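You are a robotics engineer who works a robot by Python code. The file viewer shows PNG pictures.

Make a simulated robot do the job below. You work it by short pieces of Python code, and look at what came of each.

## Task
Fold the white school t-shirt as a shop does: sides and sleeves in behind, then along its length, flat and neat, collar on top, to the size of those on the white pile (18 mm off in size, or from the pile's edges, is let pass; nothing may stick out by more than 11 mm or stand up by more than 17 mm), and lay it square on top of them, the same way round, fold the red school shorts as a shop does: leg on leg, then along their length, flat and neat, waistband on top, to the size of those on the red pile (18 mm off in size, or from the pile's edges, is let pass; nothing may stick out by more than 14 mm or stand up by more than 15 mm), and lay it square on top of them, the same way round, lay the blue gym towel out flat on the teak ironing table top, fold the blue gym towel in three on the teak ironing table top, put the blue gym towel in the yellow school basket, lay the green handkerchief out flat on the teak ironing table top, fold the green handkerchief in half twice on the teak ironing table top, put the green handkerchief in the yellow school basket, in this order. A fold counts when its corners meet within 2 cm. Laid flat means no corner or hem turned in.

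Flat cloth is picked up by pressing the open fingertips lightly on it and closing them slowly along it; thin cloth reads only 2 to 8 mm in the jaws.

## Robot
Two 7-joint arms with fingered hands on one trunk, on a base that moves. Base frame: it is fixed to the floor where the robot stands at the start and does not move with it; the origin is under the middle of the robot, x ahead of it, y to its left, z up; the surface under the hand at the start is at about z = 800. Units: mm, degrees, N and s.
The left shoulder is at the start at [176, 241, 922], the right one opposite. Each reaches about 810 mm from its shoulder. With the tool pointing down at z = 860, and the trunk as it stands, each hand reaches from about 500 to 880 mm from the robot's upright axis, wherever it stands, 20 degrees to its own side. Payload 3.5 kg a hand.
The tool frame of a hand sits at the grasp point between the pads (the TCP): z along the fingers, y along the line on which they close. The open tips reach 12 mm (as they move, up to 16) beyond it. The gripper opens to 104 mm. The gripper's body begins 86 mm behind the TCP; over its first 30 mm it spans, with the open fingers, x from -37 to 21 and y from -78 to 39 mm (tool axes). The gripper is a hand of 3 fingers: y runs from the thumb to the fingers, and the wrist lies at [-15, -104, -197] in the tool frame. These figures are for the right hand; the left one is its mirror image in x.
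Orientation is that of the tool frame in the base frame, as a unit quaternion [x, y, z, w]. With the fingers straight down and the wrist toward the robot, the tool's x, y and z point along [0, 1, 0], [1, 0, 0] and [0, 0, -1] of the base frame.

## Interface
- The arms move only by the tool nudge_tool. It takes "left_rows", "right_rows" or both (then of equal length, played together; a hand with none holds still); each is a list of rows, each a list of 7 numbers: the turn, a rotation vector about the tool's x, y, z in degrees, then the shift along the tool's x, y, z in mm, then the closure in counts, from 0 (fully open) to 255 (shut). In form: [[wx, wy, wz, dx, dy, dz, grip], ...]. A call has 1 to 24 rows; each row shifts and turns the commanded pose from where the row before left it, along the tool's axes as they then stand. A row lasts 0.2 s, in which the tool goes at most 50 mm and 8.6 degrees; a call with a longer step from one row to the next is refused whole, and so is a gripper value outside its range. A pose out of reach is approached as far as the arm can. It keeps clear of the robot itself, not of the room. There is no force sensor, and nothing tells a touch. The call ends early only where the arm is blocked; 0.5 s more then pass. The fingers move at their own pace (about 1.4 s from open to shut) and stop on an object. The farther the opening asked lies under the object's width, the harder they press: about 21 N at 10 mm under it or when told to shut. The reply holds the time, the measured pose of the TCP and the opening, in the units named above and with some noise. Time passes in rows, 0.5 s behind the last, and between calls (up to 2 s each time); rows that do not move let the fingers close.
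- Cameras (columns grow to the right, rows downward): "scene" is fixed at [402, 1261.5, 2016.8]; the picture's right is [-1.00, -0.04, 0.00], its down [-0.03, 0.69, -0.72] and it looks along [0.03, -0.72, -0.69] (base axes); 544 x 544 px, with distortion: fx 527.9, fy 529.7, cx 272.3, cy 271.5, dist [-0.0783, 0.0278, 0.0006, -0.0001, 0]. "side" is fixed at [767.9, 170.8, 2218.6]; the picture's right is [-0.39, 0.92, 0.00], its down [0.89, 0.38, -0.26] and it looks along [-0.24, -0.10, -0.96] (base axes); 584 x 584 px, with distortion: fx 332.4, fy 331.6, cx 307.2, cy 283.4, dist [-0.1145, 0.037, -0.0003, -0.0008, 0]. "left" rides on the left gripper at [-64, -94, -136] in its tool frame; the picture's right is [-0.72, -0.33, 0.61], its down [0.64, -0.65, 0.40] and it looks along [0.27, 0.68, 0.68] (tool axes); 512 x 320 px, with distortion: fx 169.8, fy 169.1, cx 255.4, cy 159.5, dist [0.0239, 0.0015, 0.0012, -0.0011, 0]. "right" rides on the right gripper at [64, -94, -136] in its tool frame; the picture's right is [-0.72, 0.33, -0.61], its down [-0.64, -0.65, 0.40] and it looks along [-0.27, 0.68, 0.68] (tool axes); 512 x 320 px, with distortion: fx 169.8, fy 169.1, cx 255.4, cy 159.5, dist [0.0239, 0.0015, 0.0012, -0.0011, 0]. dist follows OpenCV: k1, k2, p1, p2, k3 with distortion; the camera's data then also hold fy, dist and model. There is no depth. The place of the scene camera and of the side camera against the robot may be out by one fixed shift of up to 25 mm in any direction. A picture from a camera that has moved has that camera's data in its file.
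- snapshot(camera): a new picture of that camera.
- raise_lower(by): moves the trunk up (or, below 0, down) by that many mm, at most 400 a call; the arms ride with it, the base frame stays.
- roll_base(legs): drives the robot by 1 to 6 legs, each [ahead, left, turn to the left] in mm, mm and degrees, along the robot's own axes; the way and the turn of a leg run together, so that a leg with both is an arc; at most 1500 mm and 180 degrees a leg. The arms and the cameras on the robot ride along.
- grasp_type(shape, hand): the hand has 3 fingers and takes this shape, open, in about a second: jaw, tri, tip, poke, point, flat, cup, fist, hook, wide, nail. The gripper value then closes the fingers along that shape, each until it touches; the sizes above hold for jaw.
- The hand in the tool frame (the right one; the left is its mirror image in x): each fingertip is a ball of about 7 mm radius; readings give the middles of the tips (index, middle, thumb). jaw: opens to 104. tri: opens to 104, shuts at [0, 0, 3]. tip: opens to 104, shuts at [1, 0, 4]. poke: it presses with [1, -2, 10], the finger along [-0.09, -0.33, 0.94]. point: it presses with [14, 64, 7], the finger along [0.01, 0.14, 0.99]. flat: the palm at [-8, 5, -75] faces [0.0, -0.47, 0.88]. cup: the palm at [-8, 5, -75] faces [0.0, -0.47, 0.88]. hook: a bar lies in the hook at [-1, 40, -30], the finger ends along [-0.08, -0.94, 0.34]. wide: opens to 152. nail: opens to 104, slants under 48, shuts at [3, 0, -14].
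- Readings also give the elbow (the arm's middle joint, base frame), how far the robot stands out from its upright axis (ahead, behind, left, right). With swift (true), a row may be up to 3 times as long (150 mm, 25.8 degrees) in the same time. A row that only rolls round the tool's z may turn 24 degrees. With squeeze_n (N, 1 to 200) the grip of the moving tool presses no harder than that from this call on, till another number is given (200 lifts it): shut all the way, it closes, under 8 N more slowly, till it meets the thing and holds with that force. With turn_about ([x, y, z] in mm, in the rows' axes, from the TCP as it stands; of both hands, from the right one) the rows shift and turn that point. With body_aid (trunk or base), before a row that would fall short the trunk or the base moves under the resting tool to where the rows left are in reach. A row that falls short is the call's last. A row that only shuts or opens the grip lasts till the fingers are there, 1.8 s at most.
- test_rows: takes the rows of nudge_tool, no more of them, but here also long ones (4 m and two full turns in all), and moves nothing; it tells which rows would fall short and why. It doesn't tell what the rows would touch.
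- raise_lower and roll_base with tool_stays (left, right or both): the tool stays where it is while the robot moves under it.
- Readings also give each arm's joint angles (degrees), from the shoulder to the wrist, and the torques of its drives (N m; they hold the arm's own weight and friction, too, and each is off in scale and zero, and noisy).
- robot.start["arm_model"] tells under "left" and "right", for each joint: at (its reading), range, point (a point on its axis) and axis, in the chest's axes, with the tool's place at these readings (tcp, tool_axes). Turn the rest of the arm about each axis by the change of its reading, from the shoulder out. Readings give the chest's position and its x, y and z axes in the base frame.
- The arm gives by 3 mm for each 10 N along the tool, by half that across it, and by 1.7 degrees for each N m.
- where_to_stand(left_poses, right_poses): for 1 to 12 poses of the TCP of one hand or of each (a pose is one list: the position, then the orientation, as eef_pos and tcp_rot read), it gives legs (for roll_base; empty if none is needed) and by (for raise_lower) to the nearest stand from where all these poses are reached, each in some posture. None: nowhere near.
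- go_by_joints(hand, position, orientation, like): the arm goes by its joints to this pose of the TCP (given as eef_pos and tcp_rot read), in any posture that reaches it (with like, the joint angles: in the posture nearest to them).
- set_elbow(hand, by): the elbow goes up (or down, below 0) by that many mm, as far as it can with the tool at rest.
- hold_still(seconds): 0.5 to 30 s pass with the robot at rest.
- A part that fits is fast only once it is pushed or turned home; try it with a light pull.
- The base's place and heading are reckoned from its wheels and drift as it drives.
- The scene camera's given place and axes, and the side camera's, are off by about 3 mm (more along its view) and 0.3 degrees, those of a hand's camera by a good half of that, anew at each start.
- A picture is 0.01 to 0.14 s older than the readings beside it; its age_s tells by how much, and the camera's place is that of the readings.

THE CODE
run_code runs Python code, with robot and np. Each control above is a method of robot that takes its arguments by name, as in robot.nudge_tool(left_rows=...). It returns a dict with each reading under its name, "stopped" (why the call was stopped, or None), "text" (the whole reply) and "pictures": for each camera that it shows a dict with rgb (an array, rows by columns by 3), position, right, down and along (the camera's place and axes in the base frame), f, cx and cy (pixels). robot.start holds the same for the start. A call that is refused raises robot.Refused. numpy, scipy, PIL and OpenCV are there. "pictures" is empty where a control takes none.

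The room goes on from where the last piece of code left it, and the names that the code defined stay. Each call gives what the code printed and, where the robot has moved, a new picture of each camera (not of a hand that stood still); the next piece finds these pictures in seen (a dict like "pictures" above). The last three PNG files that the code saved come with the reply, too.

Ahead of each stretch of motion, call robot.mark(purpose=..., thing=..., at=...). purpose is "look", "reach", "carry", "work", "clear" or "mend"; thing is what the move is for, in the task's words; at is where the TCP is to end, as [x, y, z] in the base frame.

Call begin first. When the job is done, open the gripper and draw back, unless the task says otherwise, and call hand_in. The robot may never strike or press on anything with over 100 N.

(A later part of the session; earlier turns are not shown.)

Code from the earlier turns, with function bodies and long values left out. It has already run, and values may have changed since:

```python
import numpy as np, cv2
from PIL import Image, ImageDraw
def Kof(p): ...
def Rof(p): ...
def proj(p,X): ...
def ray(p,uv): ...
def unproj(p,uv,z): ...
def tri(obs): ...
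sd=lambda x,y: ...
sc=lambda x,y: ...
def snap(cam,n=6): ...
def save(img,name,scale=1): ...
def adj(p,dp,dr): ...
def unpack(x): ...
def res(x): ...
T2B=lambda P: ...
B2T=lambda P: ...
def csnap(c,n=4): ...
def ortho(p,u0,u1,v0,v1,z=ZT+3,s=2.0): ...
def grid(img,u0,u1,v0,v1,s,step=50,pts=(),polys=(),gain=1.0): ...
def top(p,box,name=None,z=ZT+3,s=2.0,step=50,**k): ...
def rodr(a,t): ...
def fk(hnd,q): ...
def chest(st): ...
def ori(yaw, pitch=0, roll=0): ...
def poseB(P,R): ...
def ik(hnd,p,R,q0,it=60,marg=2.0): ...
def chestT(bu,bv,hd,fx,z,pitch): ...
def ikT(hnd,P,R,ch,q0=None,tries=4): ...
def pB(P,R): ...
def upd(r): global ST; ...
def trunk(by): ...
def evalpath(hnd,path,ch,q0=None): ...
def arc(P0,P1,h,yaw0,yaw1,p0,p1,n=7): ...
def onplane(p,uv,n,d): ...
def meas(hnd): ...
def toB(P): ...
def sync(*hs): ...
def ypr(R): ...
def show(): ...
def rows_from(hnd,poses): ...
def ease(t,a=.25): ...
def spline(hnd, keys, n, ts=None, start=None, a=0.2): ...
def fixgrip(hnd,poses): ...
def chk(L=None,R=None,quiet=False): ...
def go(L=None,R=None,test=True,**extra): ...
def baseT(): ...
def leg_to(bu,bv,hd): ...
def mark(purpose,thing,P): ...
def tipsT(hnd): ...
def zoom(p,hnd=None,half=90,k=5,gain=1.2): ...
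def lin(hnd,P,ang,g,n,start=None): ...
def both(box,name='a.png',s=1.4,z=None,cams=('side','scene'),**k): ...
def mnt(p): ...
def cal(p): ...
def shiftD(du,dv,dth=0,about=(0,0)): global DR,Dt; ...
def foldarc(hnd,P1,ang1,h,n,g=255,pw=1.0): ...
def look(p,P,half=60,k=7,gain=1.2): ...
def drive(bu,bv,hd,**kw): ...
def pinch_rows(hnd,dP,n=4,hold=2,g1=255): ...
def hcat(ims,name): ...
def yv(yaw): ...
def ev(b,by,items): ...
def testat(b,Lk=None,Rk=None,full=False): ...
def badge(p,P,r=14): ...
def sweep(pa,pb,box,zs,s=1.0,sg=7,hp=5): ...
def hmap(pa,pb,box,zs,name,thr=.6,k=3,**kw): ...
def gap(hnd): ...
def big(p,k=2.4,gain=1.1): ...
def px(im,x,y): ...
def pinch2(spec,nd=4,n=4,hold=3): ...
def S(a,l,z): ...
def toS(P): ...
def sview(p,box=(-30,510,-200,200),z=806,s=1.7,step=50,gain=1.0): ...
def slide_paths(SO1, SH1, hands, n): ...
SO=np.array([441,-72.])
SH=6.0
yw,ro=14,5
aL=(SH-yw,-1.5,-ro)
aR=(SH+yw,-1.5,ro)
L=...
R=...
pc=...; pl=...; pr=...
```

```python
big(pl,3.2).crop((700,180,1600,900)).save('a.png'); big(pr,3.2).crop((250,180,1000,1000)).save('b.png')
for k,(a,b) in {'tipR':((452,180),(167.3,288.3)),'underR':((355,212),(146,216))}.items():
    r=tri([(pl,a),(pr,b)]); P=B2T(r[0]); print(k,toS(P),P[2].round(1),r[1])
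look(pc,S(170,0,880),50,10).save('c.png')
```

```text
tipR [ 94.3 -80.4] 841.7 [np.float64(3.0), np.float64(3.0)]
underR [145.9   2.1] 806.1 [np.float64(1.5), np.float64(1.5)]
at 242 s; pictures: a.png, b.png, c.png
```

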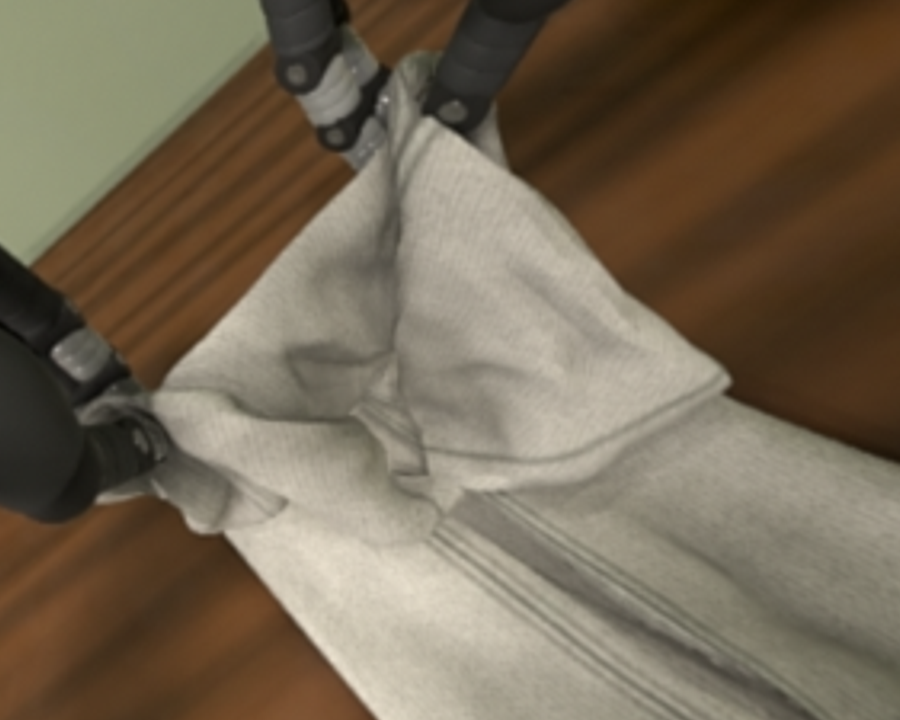

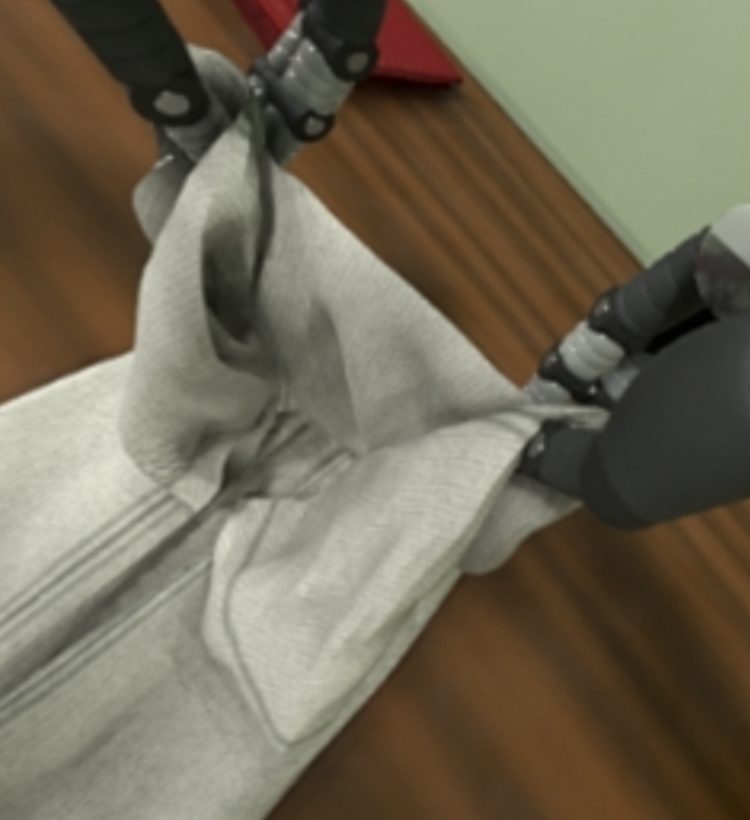

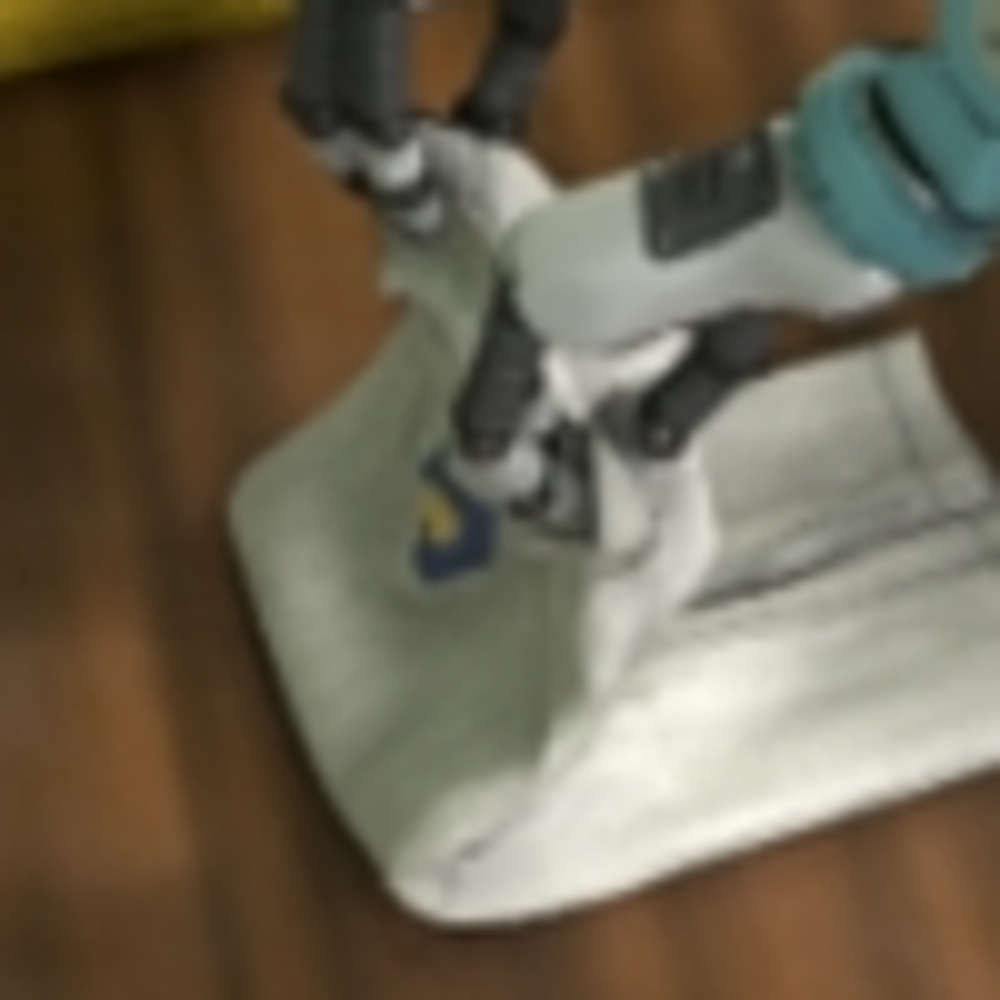

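```python
sync(); mark('work',"white school t-shirt: length fold",S(222,8,940))
L=spline('left',[(S(218,76,945),(SH-yw,8,-ro),255)],6)
R=spline('right',[(S(223,-60,945),(SH+yw,8,ro),255)],6)
go(L,R)
pl=csnap('left'); pr=csnap('right'); ps=csnap('side'); pc=csnap('scene')
big(pl,3.2).crop((700,180,1638,1024)).save('a.png'); big(pr,3.2).crop((150,180,1000,1024)).save('b.png')
hcat([sview(p,(-50,350,-150,150),z=808,s=2) for p in (ps,pc)],'c.png')
```

```text
at 244 s; pictures: scene, right, left, side, a.png, b.png, c.png
```

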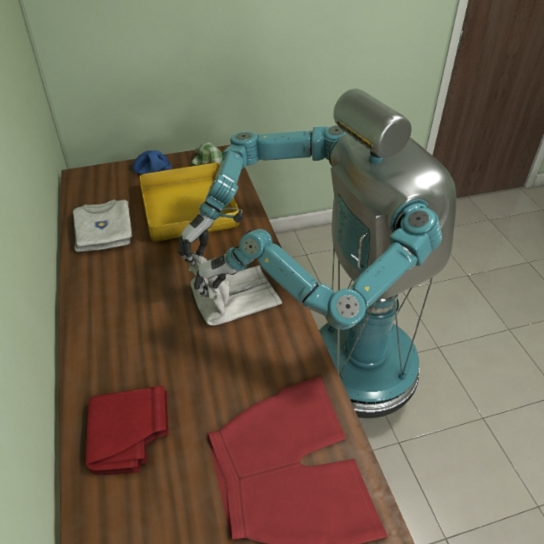

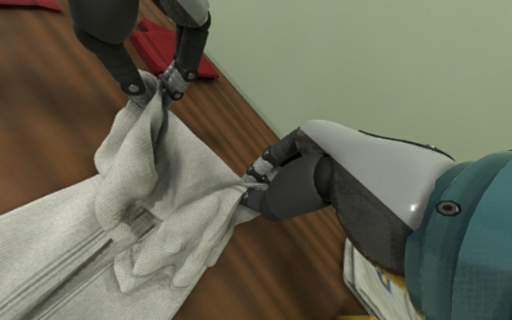

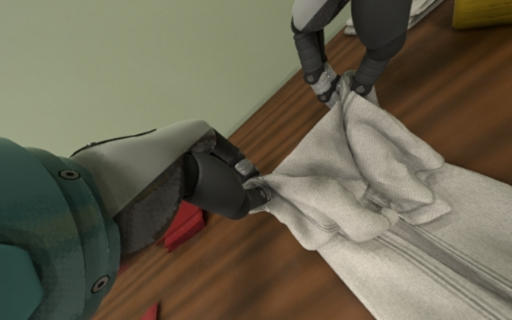

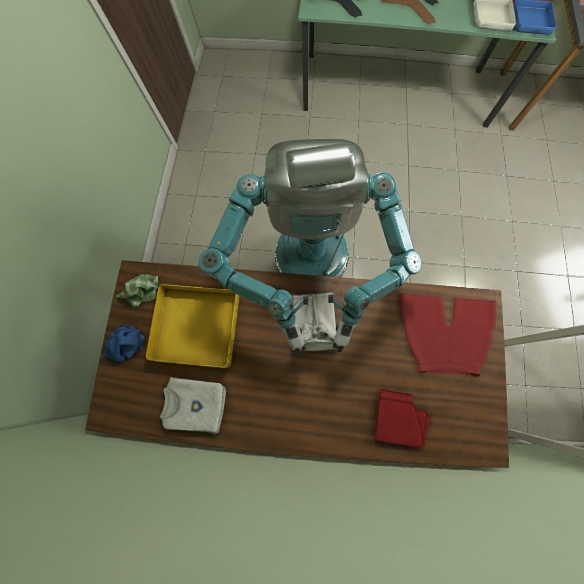

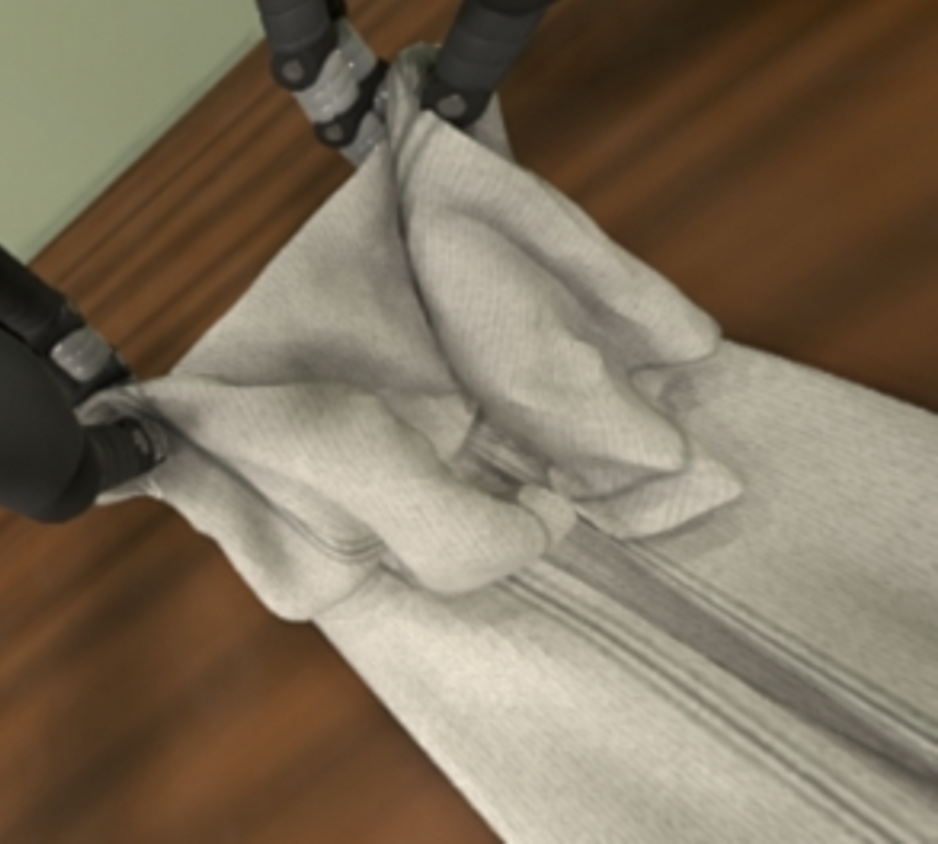

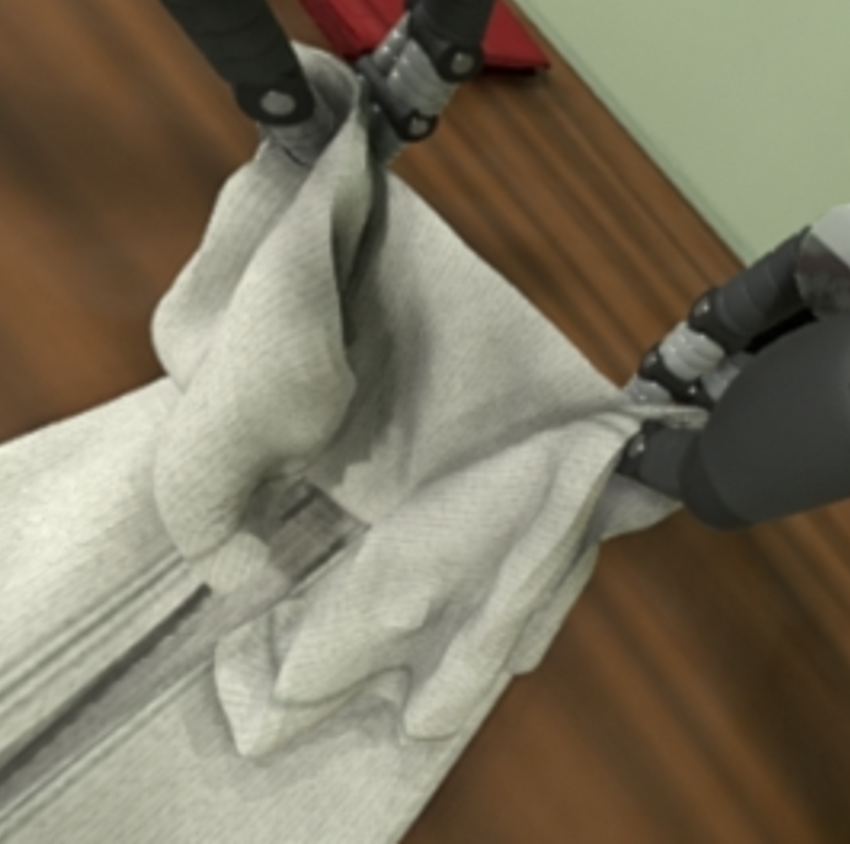

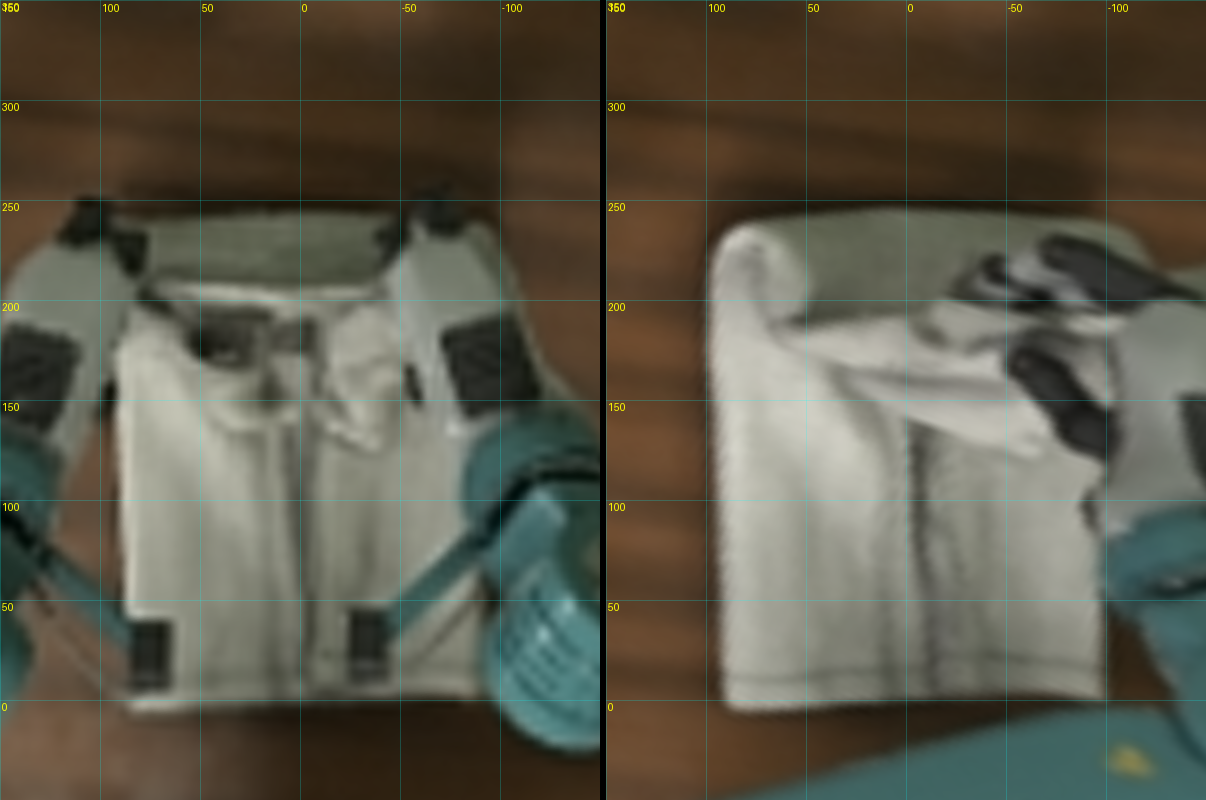

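```python
mark('work',"white school t-shirt: length fold",S(48,-2,838))
L=spline('left',[(S(160,72,948),(SH-yw,10,-ro),255),(S(92,67,903),(SH-yw,18,-ro),255),(S(46,66,838),(SH-yw,26,-ro),255)],15)
R=spline('right',[(S(165,-64,948),(SH+yw,10,ro),255),(S(97,-69,903),(SH+yw,18,ro),255),(S(51,-70,838),(SH+yw,26,ro),255)],15)
if chk(L,R):
    go(L,R); show(); print(gap('left'),gap('right'))
    pl=csnap('left'); pr=csnap('right'); ps=csnap('side'); pc=csnap('scene')
    big(pl,1.9).save('a.png'); big(pr,1.9).save('b.png')
    hcat([sview(p,(-60,280,-150,150),z=815,s=2.6) for p in (ps,pc)],'c.png')
```

```text
left 15 max turn 2.1 max step 19.9
right 15 max turn 2.1 max step 19.9
every row is in reach
left fingertips at the last pose, as now bent (base frame): [[467.0, 148.0, 839.0], [461.0, 161.0, 837.0], [451.0, 147.0, 834.0]]
right fingertips at the last pose, as now bent (base frame): [[519.0, 41.0, 839.0], [528.0, 24.0, 837.0], [510.0, 28.0, 834.0]]
left P [480.6  -1.6 836.7] ypr [-7.9 25.9 -5.1] w 6.8 meas-cmd [ 0.8 -0.1 -1.3] tips [[-2.0, 11.4, 3.9], [10.9, 8.3, 3.1], [-0.5, -4.2, 0.5]] tipz [831.3 829.6 827.5]
     q [47.7, 35.5, -74.2, 132.9, -12.3, -78.2, 73.7] tau [6.65, 2.02, 4.48, 3.4, -0.68, 0.13, 0.04]
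right P [ 498.3 -133.7  836. ] ypr [20.2 26.   5.3] w 3.4 meas-cmd [-0.8  2.5 -2. ] tips [[7.6, 10.9, 4.0], [-10.6, 7.8, 3.0], [3.6, -4.0, 1.5]] tipz [830.9 828.7 826.2]
     q [68.2, 44.6, -95.0, 135.0, -9.7, -76.1, 91.9] tau [11.58, 1.39, 2.76, 3.39, -0.64, -0.04, 0.16]
15.600000000000001 14.9
at 248 s; pictures: scene, right, left, side, a.png, b.png, c.png
```

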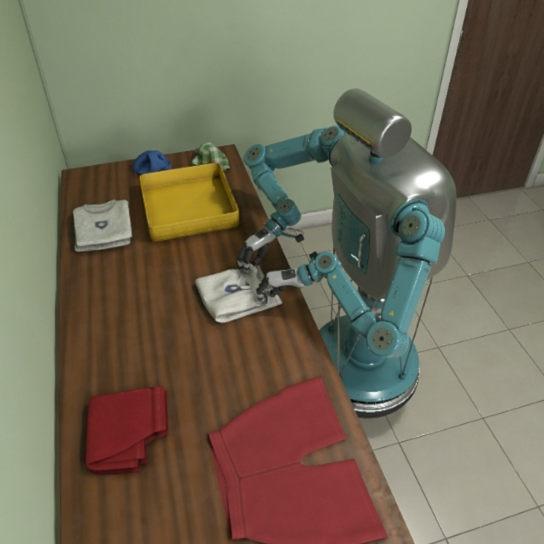

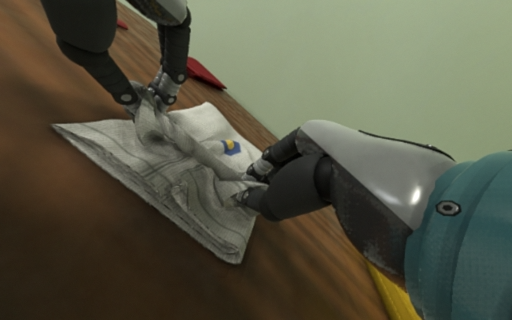

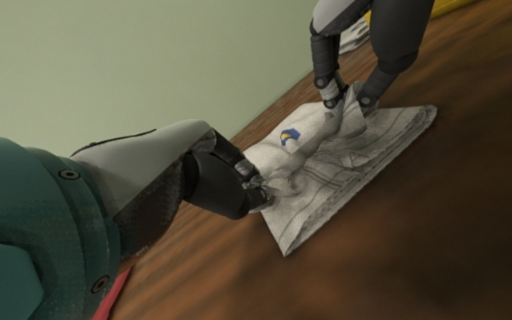

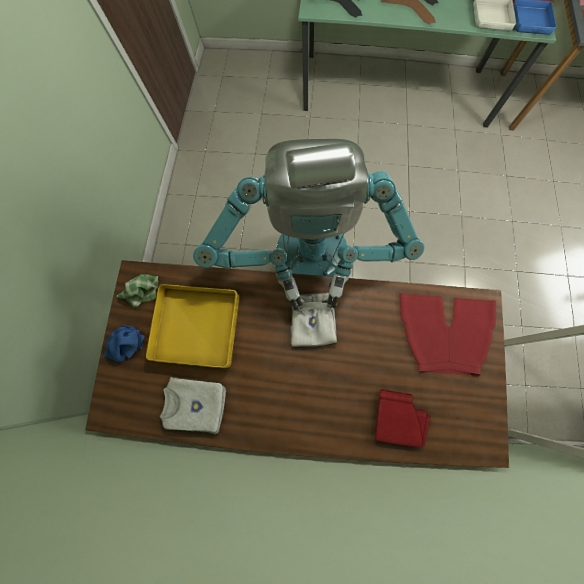

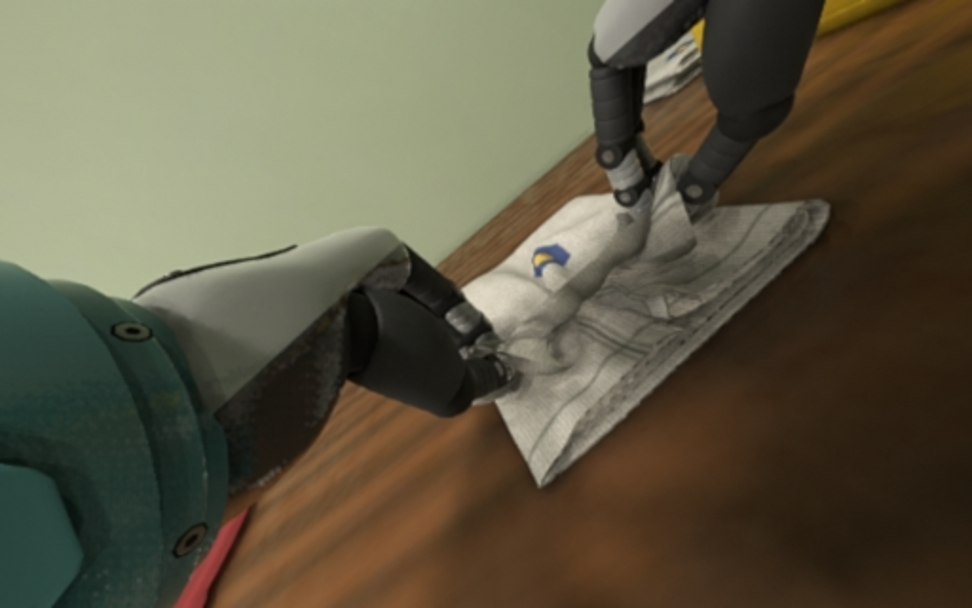

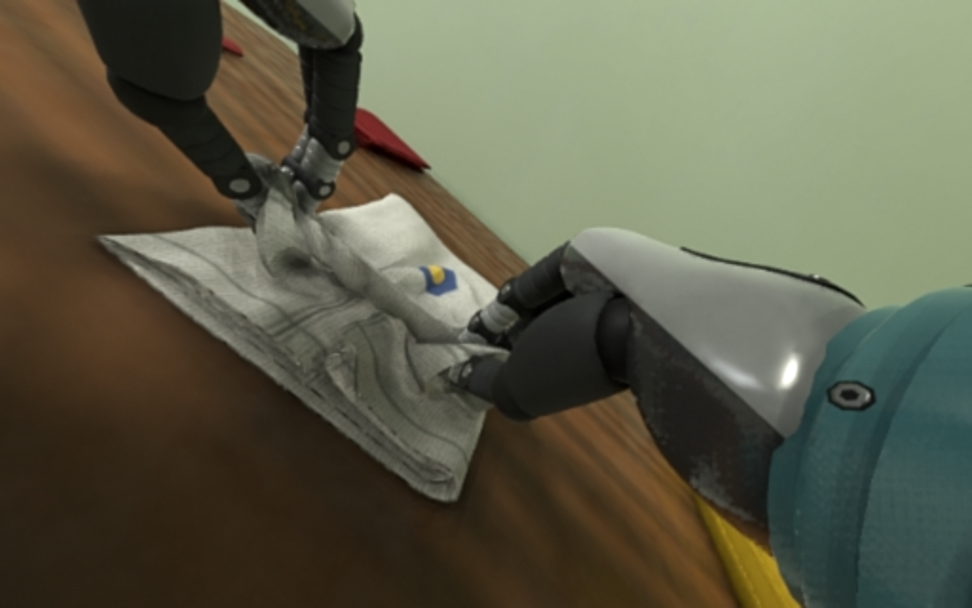

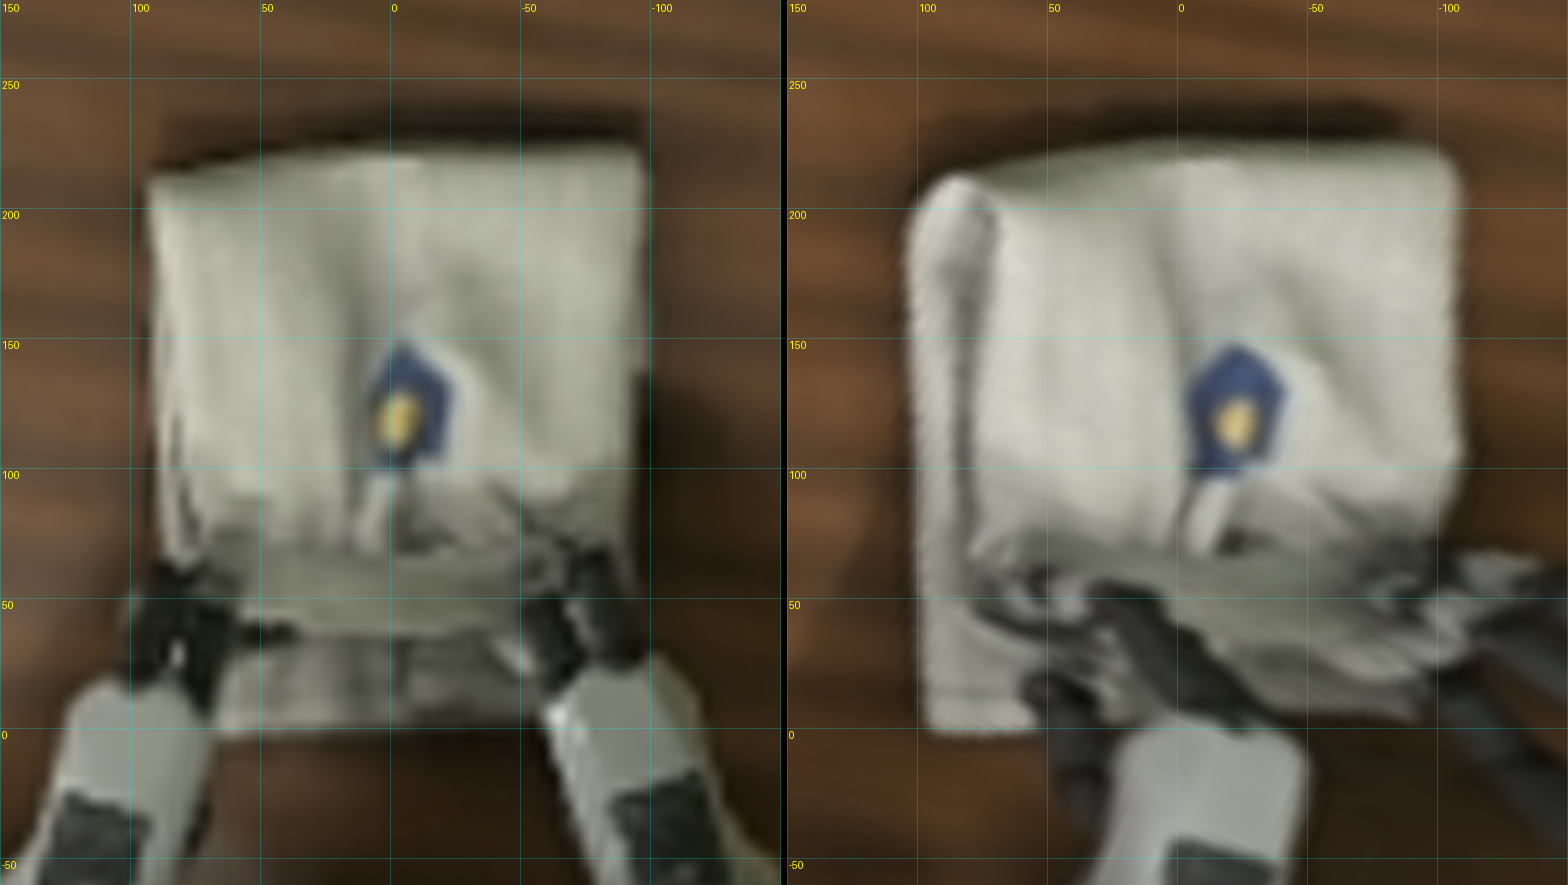

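```python
g1=hmap(ps,pc,(420,690,-180,60),np.arange(798,855,1.),None,k=3,hp=12,sg=8)
g2=hmap(pl,pr,(420,690,-180,60),np.arange(798,855,1.),None,k=3,hp=10,sg=6)
hcat([g1,g2],'a.png')
hcat([look(pl,S(60,-10,820),75,6,1.3),look(pr,S(60,-10,820),75,6,1.3)],'b.png')
```

```text
at 248 s; pictures: a.png, b.png
```

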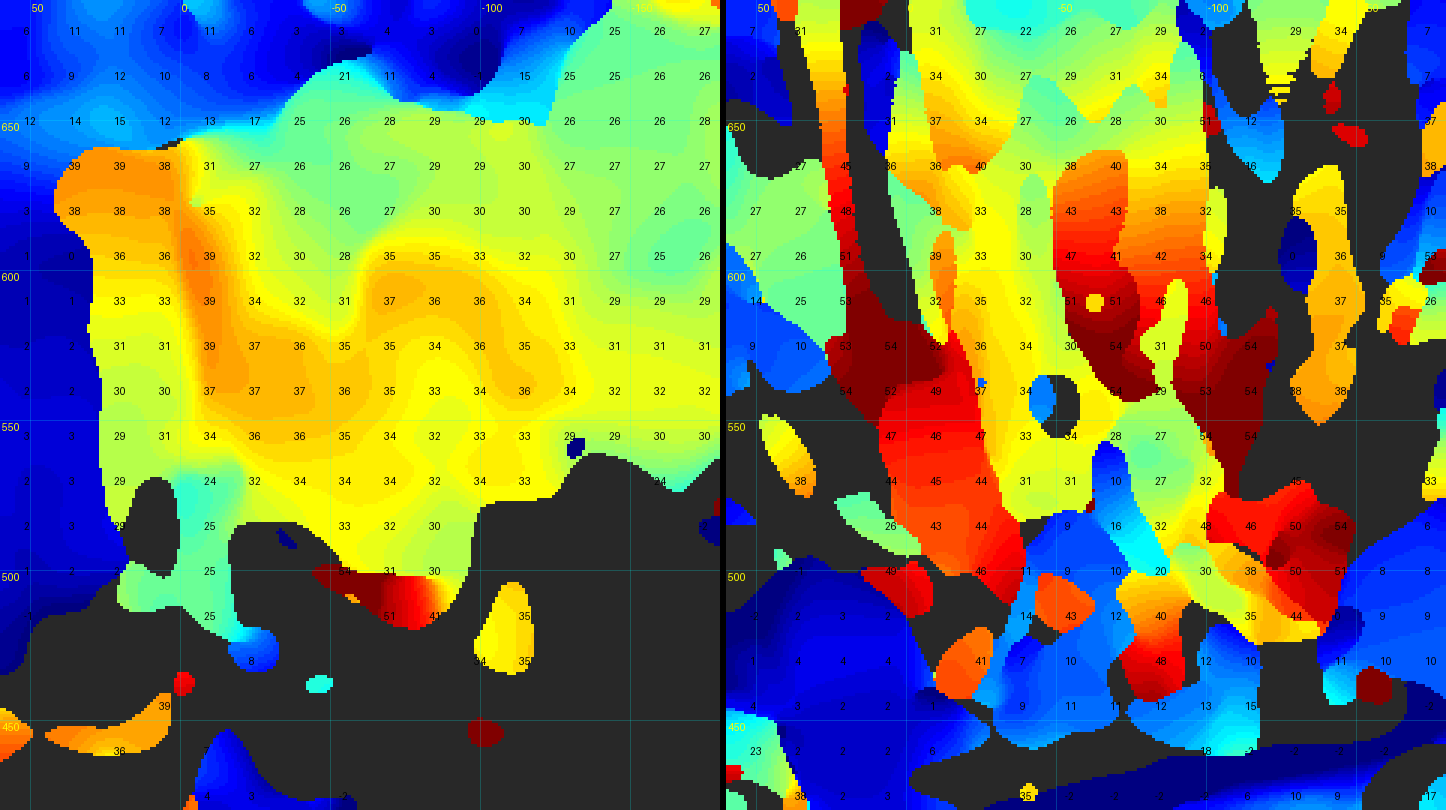

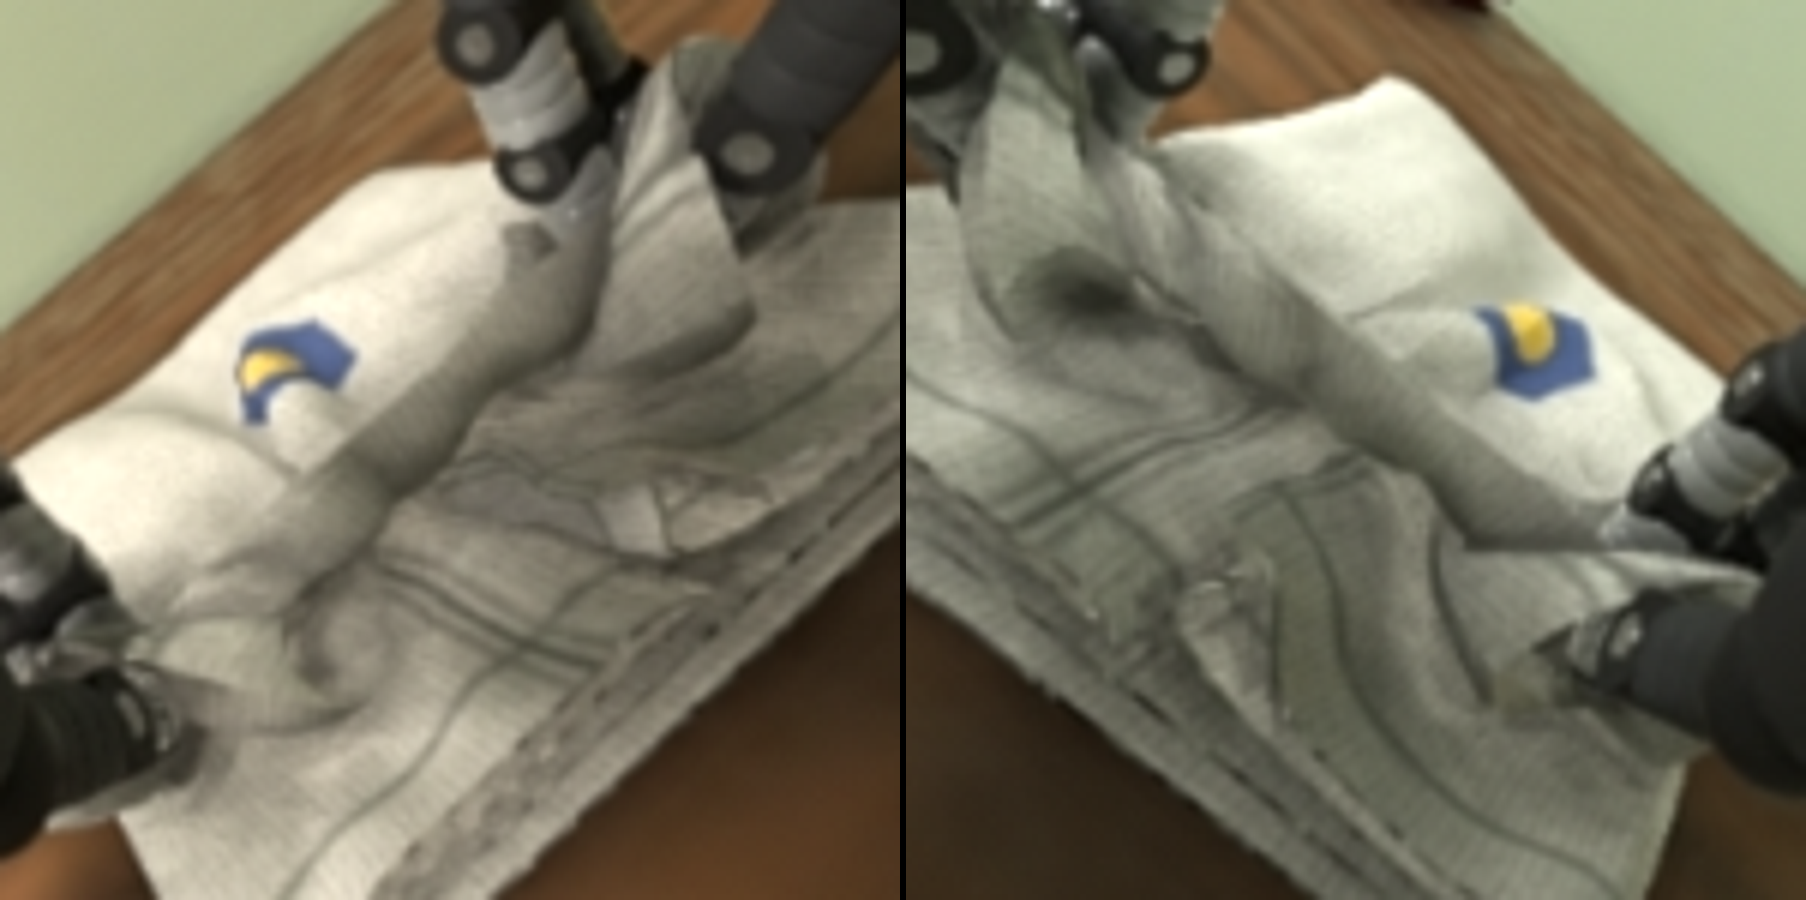

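```python
mark('work',"white school t-shirt: collar brushed out",S(-60,-2,835))
def rel(h,l,sg):
    a0=(SH+sg*yw,26,sg*ro); a1=(SH+sg*yw,4,sg*ro)
    K=spline(h,[(S(37,l,834),a0,255)],3)
    K+=spline(h,[(S(30,l,835),a1,205)],5,start=(K[-1][0],np.array(a0,float),255)); return K+[K[-1]]
L,R=rel('left',66,-1),rel('right',-70,1)
if chk(L,R):
    go(L,R)
    b=baseT(); drive(b[0]-85*np.cos(np.radians(SH)),b[1]-85*np.sin(np.radians(SH)),b[2])
    show(); print(toS(meas('left')[0]),toS(meas('right')[0]))
    pl=csnap('left'); pr=csnap('right'); ps=csnap('side'); pc=csnap('scene')
    big(pl,1.9).save('a.png'); big(pr,1.9).save('b.png')
    hcat([sview(p,(-90,250,-150,150),z=815,s=2.6) for p in (ps,pc)],'c.png')
```

```text
left 9 max turn 5.5 max step 4.1
right 9 max turn 5.5 max step 6.1
every row is in reach
left fingertips at the last pose, as now bent (base frame): [[452.0, 141.0, 831.0], [446.0, 155.0, 831.0], [437.0, 141.0, 833.0]]
right fingertips at the last pose, as now bent (base frame): [[499.0, 32.0, 832.0], [508.0, 15.0, 831.0], [490.0, 19.0, 833.0]]
base [ -60.7 -110.5    6.3] t 251.1
left P [380.4 -12.9 834.2] ypr [-8.   3.9 -5.1] w 22.1 meas-cmd [0. 0. 0.] tips [[-6.6, 16.2, 4.3], [10.8, 18.1, 3.4], [-0.3, -18.1, 2.9]] tipz [824.6 824.1 823.1]
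     q [55.5, 30.9, -66.1, 129.6, 20.8, -89.6, 65.3] tau [8.34, 0.71, 4.95, 2.63, -0.64, 0.42, 0.05]
right P [ 394.  -146.7  834.5] ypr [19.7  4.2  5.1] w 21.3 meas-cmd [0. 0. 0.] tips [[6.5, 16.9, 3.6], [-10.6, 17.1, 4.4], [-0.1, -18.0, 3.0]] tipz [825.7 823.4 823.2]
     q [78.4, 42.3, -90.2, 132.9, 27.1, -77.7, 83.3] tau [13.89, 0.04, 3.37, 2.63, -0.55, 0.25, 0.16]
[-54.1  65.1] [-54.6 -69.4]
at 251 s; pictures: scene, right, left, side, a.png, b.png, c.png
```

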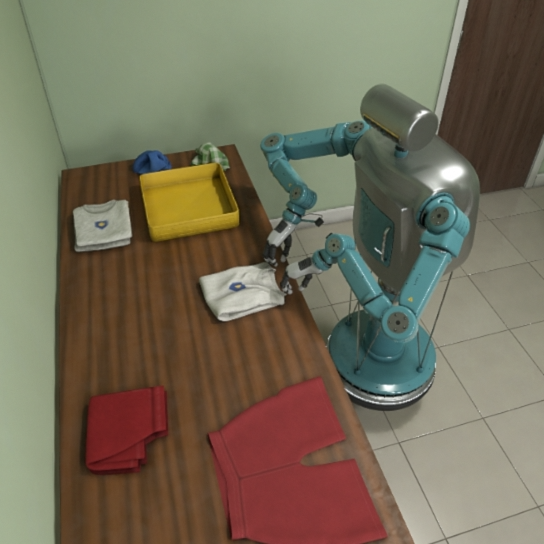

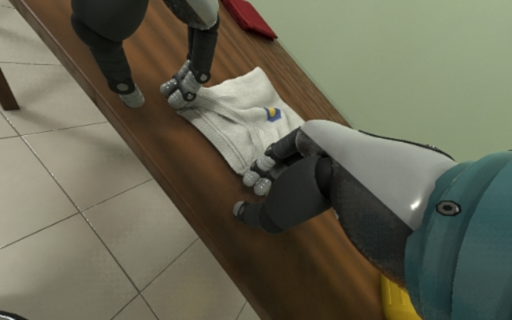

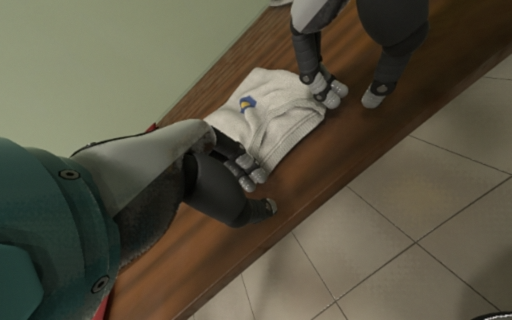

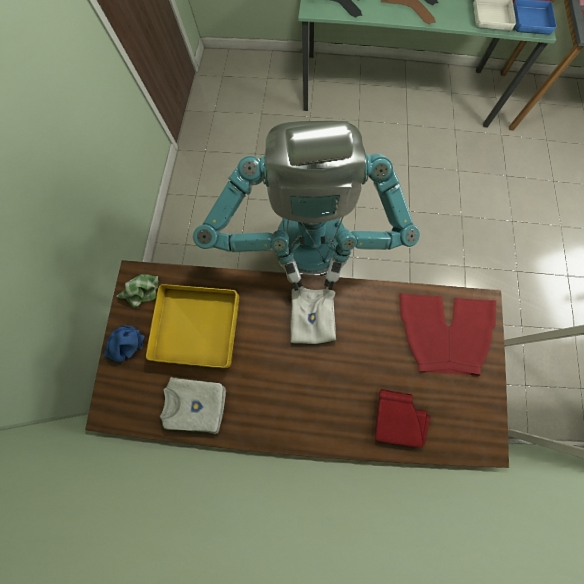

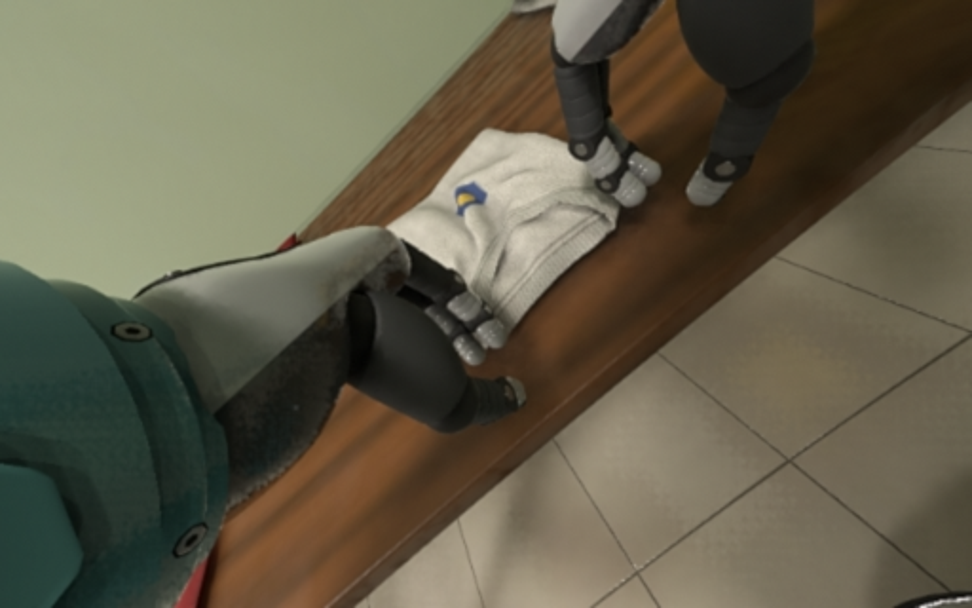

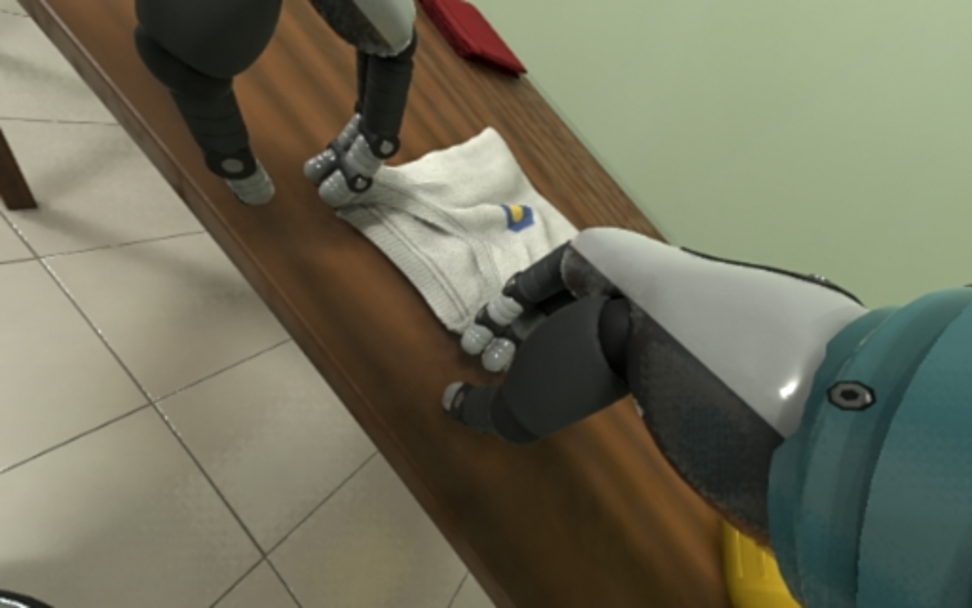

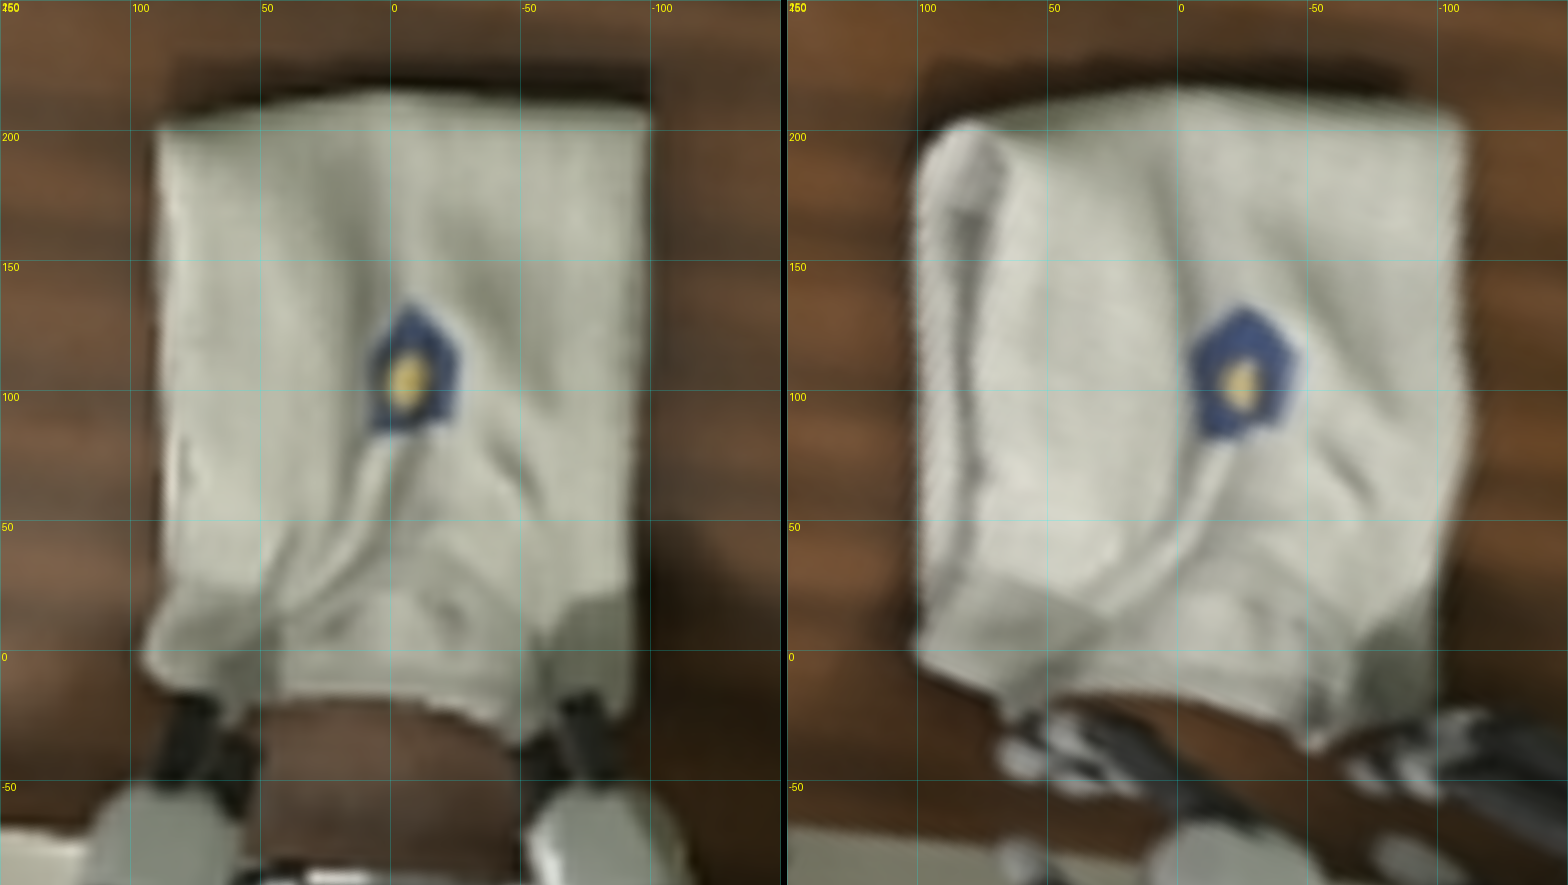

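```python
mark('work',"white school t-shirt: patted flat",S(130,0,880))
L=spline('left',[(S(-25,66,875),(SH-yw,2,-ro),150),(S(60,72,900),(SH-yw,0,-ro),80),(S(135,75,890),(SH-yw,0,-ro),40)],11)
R=spline('right',[(S(-25,-70,875),(SH+yw,2,ro),150),(S(60,-72,900),(SH+yw,0,ro),80),(S(135,-72,890),(SH+yw,0,ro),40)],11)
def smap(pa,pb,box,zs,name,k=3,thr=.6,**kw):
    # height map in the shirt frame
    s=1; vol=[]
    def g(p,z):
        a=np.arange(box[1],box[0],-1.); l=np.arange(box[3],box[2],-1.); A,Lm=np.meshgrid(a,l,indexing='ij')
        P=SO+A[...,None]*yv(SH)[:2]+Lm[...,None]*yv(SH+90)[:2]; P=np.dstack([P,np.full(A.shape,z)]).reshape(-1,3)
        uv=proj(p,T2B(P)).reshape(A.shape+(2,)).astype(np.float32)
        im=cv2.remap(np.asarray(p['rgb'],np.float32),uv[...,0],uv[...,1],cv2.INTER_LINEAR).mean(2); im=np.log(im+10)
        return cv2.GaussianBlur(im,(0,0),kw.get('lp',.8))-cv2.GaussianBlur(im,(0,0),kw.get('hp',5))
    B=lambda x:cv2.GaussianBlur(x,(0,0),kw.get('sg',6))
    for z in zs:
        a,b=g(pa,z),g(pb,z); vol.append(B(a*b)/np.sqrt(B(a*a)*B(b*b)+1e-12))
    vol=np.array(vol); Z=np.array(zs)[vol.argmax(0)]; Cc=vol.max(0)
    t=(Z-zs[0])/(zs[-1]-zs[0]); im=cv2.applyColorMap((t*255).astype(np.uint8),cv2.COLORMAP_JET)[...,::-1].copy(); im[Cc<thr]=40
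    G=grid(cv2.resize(im,None,fx=k,fy=k,interpolation=cv2.INTER_NEAREST).astype(float),*box,k,50); d=ImageDraw.Draw(G)
    for i in range(10,Z.shape[0],15):
        for j in range(10,Z.shape[1],15):
            if Cc[i,j]>=thr: d.text((j*k-6,i*k-5),f'{Z[i,j]-800:.0f}',fill=(0,0,0))
    if name: G.save(name)
    return G
if chk(L,R):
    go(L,R)
    pl=csnap('left',8); pr=csnap('right',8)
    hcat([sview(pl,(-50,240,-120,120),z=828,s=2.7),sview(pr,(-50,240,-120,120),z=828,s=2.7)],'b.png')
    hcat([smap(pl,pr,(-50,240,-120,120),np.arange(798,855,1.),None,hp=4,sg=6,thr=.4),smap(pl,pr,(-50,240,-120,120),np.arange(798,855,1.),None,hp=12,sg=8)],'a.png')
```

```text
left 11 max turn 0.9 max step 26.0
right 11 max turn 1.0 max step 25.9
every row is in reach
left fingertips at the last pose, as now bent (base frame): [[550.0, 191.0, 887.0], [548.0, 207.0, 885.0], [514.0, 190.0, 887.0]]
right fingertips at the last pose, as now bent (base frame): [[601.0, 75.0, 886.0], [612.0, 61.0, 885.0], [578.0, 48.0, 887.0]]
at 254 s; pictures: scene, right, left, side, b.png, a.png
```

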